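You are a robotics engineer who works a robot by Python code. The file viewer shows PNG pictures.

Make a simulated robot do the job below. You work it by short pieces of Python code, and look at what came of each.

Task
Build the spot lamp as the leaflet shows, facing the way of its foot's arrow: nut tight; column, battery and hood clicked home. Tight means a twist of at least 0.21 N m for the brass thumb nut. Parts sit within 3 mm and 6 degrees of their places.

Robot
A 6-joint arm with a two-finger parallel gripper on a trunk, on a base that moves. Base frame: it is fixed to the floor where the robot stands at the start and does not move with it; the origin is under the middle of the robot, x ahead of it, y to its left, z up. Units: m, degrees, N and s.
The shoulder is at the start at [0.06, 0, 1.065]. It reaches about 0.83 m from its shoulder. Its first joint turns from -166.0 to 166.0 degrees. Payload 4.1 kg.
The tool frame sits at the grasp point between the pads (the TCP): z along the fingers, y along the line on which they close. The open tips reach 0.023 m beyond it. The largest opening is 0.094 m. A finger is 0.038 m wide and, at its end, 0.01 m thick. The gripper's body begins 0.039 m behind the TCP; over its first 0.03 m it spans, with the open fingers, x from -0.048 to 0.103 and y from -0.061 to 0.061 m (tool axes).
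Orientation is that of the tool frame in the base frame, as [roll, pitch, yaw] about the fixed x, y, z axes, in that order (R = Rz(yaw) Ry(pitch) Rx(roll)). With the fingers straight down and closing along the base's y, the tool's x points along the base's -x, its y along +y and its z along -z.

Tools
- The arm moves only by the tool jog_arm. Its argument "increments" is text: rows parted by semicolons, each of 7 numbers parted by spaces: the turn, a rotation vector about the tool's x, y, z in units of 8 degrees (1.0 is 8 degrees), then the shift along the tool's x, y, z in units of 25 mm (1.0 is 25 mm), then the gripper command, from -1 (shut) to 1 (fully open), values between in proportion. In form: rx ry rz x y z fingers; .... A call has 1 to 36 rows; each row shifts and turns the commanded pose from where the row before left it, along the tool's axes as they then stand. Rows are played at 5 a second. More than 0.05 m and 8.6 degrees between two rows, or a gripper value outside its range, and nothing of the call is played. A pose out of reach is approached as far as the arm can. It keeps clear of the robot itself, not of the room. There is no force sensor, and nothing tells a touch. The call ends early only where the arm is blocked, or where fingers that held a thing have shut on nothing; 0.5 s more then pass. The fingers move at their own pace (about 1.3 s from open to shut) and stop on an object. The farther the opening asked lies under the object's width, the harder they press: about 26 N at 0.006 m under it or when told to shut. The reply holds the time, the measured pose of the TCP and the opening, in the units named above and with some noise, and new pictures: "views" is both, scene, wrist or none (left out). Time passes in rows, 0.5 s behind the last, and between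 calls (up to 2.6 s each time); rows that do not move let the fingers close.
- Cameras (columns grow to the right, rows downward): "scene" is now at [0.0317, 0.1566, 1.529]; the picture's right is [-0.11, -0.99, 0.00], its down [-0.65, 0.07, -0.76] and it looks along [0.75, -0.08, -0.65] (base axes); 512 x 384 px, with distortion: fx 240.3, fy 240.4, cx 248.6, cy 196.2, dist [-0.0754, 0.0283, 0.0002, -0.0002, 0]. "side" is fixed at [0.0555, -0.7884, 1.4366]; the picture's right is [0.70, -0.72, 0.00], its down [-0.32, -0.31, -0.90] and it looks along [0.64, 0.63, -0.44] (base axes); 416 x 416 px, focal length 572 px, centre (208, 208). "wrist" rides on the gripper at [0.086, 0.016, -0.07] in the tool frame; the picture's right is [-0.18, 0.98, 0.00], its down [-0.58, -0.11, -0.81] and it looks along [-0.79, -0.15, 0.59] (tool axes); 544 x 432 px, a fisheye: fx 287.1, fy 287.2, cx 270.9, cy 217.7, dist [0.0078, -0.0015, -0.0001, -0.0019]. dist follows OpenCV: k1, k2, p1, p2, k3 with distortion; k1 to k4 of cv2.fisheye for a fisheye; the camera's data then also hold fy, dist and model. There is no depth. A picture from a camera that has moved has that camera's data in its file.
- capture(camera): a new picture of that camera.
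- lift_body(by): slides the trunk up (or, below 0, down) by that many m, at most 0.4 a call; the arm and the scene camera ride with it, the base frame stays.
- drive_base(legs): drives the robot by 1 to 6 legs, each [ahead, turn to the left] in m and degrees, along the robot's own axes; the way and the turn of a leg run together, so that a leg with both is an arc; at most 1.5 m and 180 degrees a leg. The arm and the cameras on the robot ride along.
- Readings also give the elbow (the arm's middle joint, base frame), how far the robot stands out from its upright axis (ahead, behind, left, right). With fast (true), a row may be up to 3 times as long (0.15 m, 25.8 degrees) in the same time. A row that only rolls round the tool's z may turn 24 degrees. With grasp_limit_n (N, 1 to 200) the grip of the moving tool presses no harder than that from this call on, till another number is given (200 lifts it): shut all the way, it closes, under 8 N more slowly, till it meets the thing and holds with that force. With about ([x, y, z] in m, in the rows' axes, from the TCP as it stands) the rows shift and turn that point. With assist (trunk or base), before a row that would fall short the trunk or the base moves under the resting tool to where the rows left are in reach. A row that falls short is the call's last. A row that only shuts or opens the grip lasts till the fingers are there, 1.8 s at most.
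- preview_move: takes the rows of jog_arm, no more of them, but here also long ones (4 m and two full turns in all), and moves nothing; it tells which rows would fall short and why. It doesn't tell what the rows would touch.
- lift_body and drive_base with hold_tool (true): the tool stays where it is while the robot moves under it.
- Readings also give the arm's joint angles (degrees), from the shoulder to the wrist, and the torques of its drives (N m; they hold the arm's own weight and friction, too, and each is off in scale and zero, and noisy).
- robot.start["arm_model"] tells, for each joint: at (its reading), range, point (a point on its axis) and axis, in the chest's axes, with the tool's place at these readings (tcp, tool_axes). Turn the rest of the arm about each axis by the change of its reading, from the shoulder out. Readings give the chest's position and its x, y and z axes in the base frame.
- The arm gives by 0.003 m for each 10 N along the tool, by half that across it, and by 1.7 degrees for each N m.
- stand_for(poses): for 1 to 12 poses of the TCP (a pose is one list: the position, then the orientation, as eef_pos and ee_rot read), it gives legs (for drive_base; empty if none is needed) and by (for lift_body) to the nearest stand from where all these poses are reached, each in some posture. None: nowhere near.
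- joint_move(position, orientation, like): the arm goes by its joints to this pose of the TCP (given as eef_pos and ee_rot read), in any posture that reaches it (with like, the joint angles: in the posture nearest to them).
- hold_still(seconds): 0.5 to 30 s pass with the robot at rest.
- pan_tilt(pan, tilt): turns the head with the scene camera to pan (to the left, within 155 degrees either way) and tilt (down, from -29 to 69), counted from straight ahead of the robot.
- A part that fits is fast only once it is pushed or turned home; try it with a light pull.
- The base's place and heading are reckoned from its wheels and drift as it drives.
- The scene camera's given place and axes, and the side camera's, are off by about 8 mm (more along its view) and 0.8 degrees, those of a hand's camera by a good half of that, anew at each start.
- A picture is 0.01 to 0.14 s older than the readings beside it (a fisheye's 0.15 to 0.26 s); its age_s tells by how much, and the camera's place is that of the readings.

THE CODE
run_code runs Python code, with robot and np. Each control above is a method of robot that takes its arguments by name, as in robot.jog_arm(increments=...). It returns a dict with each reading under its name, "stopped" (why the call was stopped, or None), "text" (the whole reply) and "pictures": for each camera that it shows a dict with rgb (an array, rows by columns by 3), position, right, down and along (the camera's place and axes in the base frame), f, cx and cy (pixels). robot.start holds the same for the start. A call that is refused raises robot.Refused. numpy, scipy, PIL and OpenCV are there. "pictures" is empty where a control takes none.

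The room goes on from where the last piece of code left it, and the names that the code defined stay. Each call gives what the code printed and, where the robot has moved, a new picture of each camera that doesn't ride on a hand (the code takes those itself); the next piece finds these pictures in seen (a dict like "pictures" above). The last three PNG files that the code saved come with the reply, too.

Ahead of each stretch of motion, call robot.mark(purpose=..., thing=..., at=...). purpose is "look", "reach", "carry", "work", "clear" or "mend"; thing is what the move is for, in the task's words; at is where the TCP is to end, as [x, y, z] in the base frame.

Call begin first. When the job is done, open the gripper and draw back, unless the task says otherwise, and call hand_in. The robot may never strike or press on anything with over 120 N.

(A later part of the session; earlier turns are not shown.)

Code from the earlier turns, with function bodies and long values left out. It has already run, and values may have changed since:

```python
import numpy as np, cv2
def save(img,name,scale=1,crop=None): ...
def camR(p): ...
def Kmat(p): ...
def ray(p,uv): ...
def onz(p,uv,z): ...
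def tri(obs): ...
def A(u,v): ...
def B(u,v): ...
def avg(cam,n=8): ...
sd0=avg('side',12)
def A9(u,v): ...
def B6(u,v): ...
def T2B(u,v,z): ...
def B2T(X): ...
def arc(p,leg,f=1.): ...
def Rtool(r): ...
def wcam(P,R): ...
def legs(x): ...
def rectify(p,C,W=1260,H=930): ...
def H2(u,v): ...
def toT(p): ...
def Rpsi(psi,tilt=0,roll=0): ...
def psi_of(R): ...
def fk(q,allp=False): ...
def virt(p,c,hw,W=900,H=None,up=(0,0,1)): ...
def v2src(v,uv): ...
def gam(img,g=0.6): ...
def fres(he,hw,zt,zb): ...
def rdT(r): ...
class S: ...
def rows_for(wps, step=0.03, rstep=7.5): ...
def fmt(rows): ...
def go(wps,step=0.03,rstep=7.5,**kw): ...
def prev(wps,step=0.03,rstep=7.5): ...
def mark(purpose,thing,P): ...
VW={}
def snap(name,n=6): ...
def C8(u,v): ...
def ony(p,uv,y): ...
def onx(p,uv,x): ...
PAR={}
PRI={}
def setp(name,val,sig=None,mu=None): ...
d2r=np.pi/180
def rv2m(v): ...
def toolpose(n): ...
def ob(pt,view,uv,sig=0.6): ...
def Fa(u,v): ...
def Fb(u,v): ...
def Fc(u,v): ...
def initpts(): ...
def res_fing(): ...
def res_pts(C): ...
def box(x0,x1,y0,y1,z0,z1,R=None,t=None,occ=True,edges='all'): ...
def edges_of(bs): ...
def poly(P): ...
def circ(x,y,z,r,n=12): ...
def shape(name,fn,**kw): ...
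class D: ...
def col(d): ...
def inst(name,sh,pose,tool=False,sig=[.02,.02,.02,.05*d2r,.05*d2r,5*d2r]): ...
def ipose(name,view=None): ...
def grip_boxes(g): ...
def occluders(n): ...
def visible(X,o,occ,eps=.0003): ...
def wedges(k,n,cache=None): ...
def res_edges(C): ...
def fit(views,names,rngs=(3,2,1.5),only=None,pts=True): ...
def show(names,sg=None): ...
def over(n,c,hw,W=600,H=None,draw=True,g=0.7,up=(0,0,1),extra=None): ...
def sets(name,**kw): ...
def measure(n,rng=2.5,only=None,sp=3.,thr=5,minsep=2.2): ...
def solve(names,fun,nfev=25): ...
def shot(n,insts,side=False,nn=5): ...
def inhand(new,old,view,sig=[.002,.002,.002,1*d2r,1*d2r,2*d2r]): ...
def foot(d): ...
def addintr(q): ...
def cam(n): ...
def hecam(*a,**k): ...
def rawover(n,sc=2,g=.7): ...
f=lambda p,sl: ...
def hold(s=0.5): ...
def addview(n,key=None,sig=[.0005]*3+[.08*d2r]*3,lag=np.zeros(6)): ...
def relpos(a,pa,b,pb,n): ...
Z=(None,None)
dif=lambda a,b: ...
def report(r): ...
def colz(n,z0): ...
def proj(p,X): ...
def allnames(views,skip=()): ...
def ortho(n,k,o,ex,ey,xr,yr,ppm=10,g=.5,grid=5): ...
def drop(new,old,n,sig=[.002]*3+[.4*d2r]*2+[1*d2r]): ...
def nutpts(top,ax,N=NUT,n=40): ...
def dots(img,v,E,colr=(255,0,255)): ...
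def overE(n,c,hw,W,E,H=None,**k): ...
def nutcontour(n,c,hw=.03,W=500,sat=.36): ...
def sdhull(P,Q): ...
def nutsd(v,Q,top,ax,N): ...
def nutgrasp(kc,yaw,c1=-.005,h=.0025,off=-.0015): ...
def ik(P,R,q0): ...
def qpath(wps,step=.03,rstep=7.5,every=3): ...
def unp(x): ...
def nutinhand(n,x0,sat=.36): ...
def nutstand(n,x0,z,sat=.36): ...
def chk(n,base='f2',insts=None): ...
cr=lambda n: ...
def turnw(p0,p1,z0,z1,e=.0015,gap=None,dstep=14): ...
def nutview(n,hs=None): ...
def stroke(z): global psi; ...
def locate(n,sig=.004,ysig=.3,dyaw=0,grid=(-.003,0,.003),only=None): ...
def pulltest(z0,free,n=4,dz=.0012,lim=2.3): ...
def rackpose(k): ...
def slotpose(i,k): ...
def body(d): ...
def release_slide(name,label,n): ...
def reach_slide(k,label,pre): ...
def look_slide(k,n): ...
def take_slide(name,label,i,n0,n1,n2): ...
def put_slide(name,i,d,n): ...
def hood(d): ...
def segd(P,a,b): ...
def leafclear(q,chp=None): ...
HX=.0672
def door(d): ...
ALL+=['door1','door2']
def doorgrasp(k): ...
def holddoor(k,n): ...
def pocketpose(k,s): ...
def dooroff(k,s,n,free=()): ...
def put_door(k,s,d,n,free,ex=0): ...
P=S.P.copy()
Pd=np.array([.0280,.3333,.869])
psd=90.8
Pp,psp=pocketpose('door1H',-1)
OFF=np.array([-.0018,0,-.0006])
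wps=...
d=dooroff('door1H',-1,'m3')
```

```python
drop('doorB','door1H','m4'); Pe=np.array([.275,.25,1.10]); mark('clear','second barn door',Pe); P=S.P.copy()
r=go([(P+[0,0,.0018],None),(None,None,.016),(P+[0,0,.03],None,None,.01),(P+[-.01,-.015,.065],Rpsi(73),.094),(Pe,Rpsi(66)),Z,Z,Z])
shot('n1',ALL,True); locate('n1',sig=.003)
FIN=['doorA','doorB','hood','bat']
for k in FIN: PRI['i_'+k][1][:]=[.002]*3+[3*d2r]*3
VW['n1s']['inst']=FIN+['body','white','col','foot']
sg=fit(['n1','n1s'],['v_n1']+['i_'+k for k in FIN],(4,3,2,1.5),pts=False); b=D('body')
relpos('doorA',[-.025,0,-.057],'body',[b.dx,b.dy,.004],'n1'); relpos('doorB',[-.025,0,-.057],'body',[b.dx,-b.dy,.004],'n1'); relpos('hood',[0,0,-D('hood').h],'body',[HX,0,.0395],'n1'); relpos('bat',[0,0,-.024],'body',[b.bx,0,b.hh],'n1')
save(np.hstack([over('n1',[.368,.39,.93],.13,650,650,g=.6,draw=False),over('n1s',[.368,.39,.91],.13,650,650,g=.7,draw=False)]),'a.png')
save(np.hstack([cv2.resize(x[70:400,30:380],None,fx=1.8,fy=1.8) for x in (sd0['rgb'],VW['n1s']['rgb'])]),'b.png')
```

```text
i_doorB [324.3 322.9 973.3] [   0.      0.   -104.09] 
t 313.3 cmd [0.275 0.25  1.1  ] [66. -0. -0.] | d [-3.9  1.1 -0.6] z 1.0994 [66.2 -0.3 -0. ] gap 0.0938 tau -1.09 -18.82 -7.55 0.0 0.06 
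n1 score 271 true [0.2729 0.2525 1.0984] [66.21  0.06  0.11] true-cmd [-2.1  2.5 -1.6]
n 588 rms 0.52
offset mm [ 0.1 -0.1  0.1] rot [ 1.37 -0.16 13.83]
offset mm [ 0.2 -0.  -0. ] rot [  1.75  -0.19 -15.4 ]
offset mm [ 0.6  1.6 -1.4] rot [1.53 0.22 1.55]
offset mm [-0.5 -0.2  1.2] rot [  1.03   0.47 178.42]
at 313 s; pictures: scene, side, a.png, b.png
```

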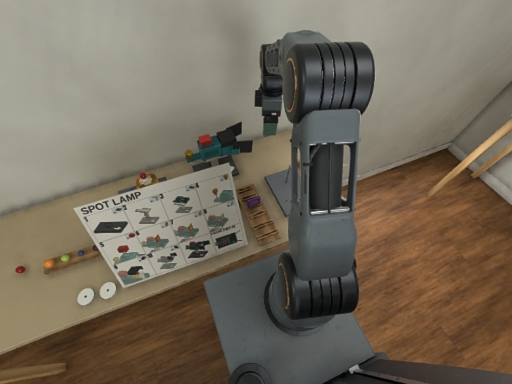

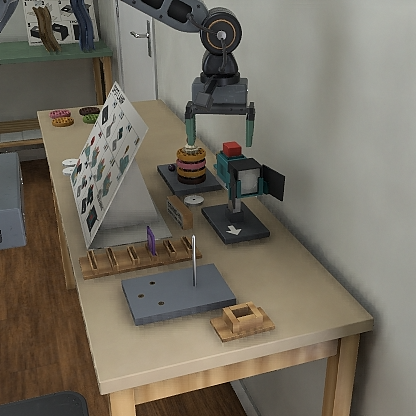

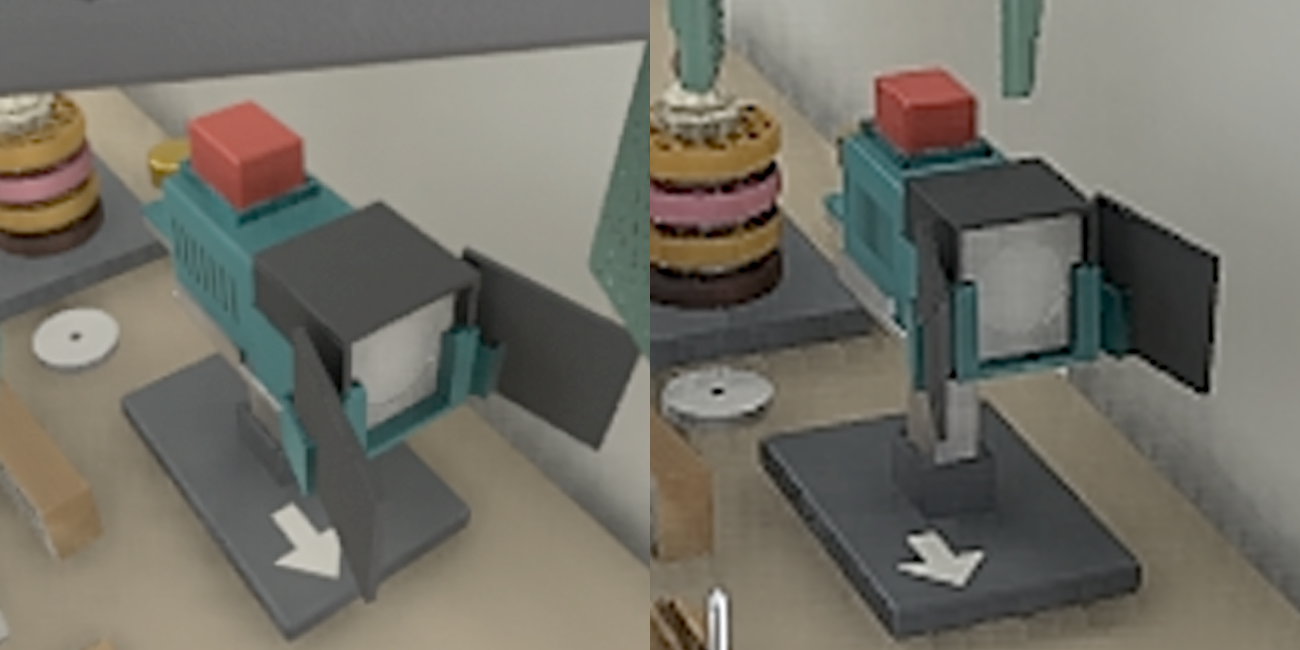

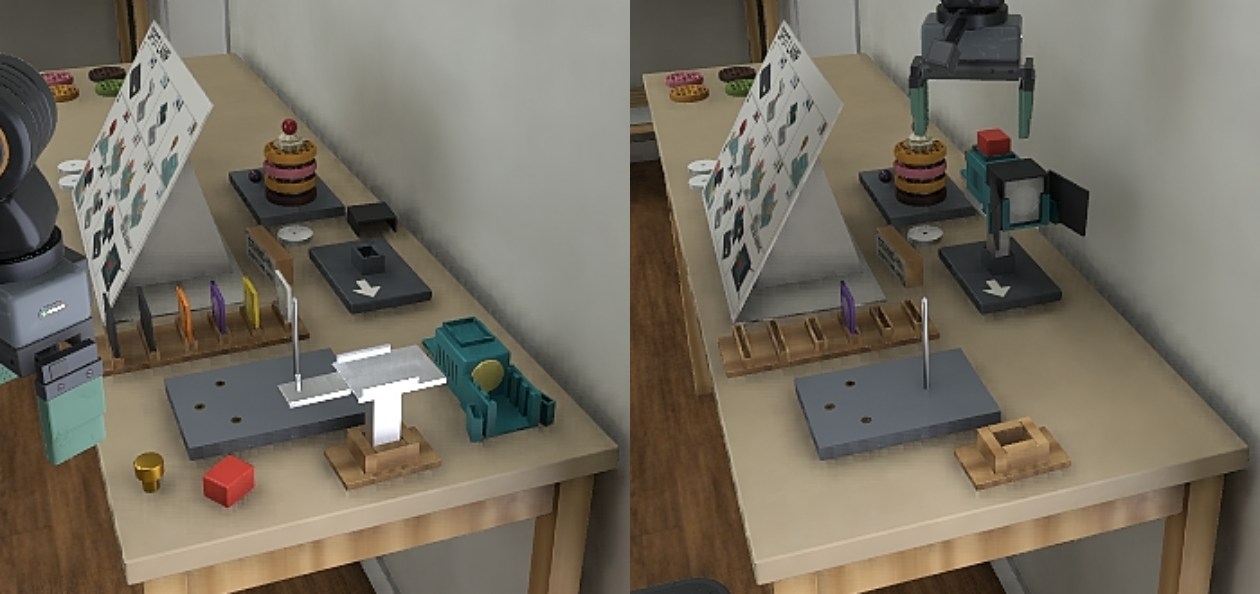

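```python
old={k:PAR[k].copy() for k in ('i_body','i_col')}
for k in old: PRI[k][0][:]=PAR[k]; PRI[k][1][:]=[.003]*3+[2*d2r]*3
sg=fit(['n1','n1s'],list(old),(3,2,1.5),pts=False)
for k in old: print(k,((PAR[k]-old[k])[:3]*1000).round(1),((PAR[k]-old[k])[3:]/d2r).round(2))
print(np.abs(VW['n1s']['rgb'][212:246,200:272].astype(float)-VW['c2s']['rgb'][212:246,200:272]).mean())
save(np.hstack([cv2.resize(dif('l0s','n1s')[130:250,190:300],None,fx=4,fy=4),cv2.resize(avg('scene',6)['rgb'][105:225,125:275],None,fx=4,fy=4,interpolation=cv2.INTER_CUBIC)]),'a.png')
```

```text
n 573 rms 0.52
i_body [-0.4 -0.3  0.2] [-0.03 -0.08  0.09]
i_col [-0.2 -0.1 -0.2] [-0.51 -0.44 -0.1 ]
6.147194989106754
at 313 s; pictures: a.png
```

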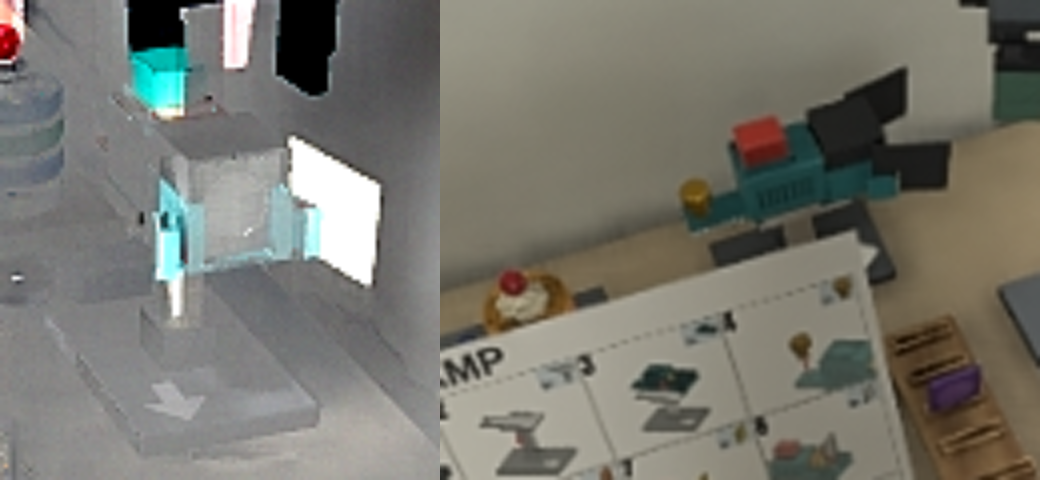

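Request:
hand_in()

```text
Handed in.
```

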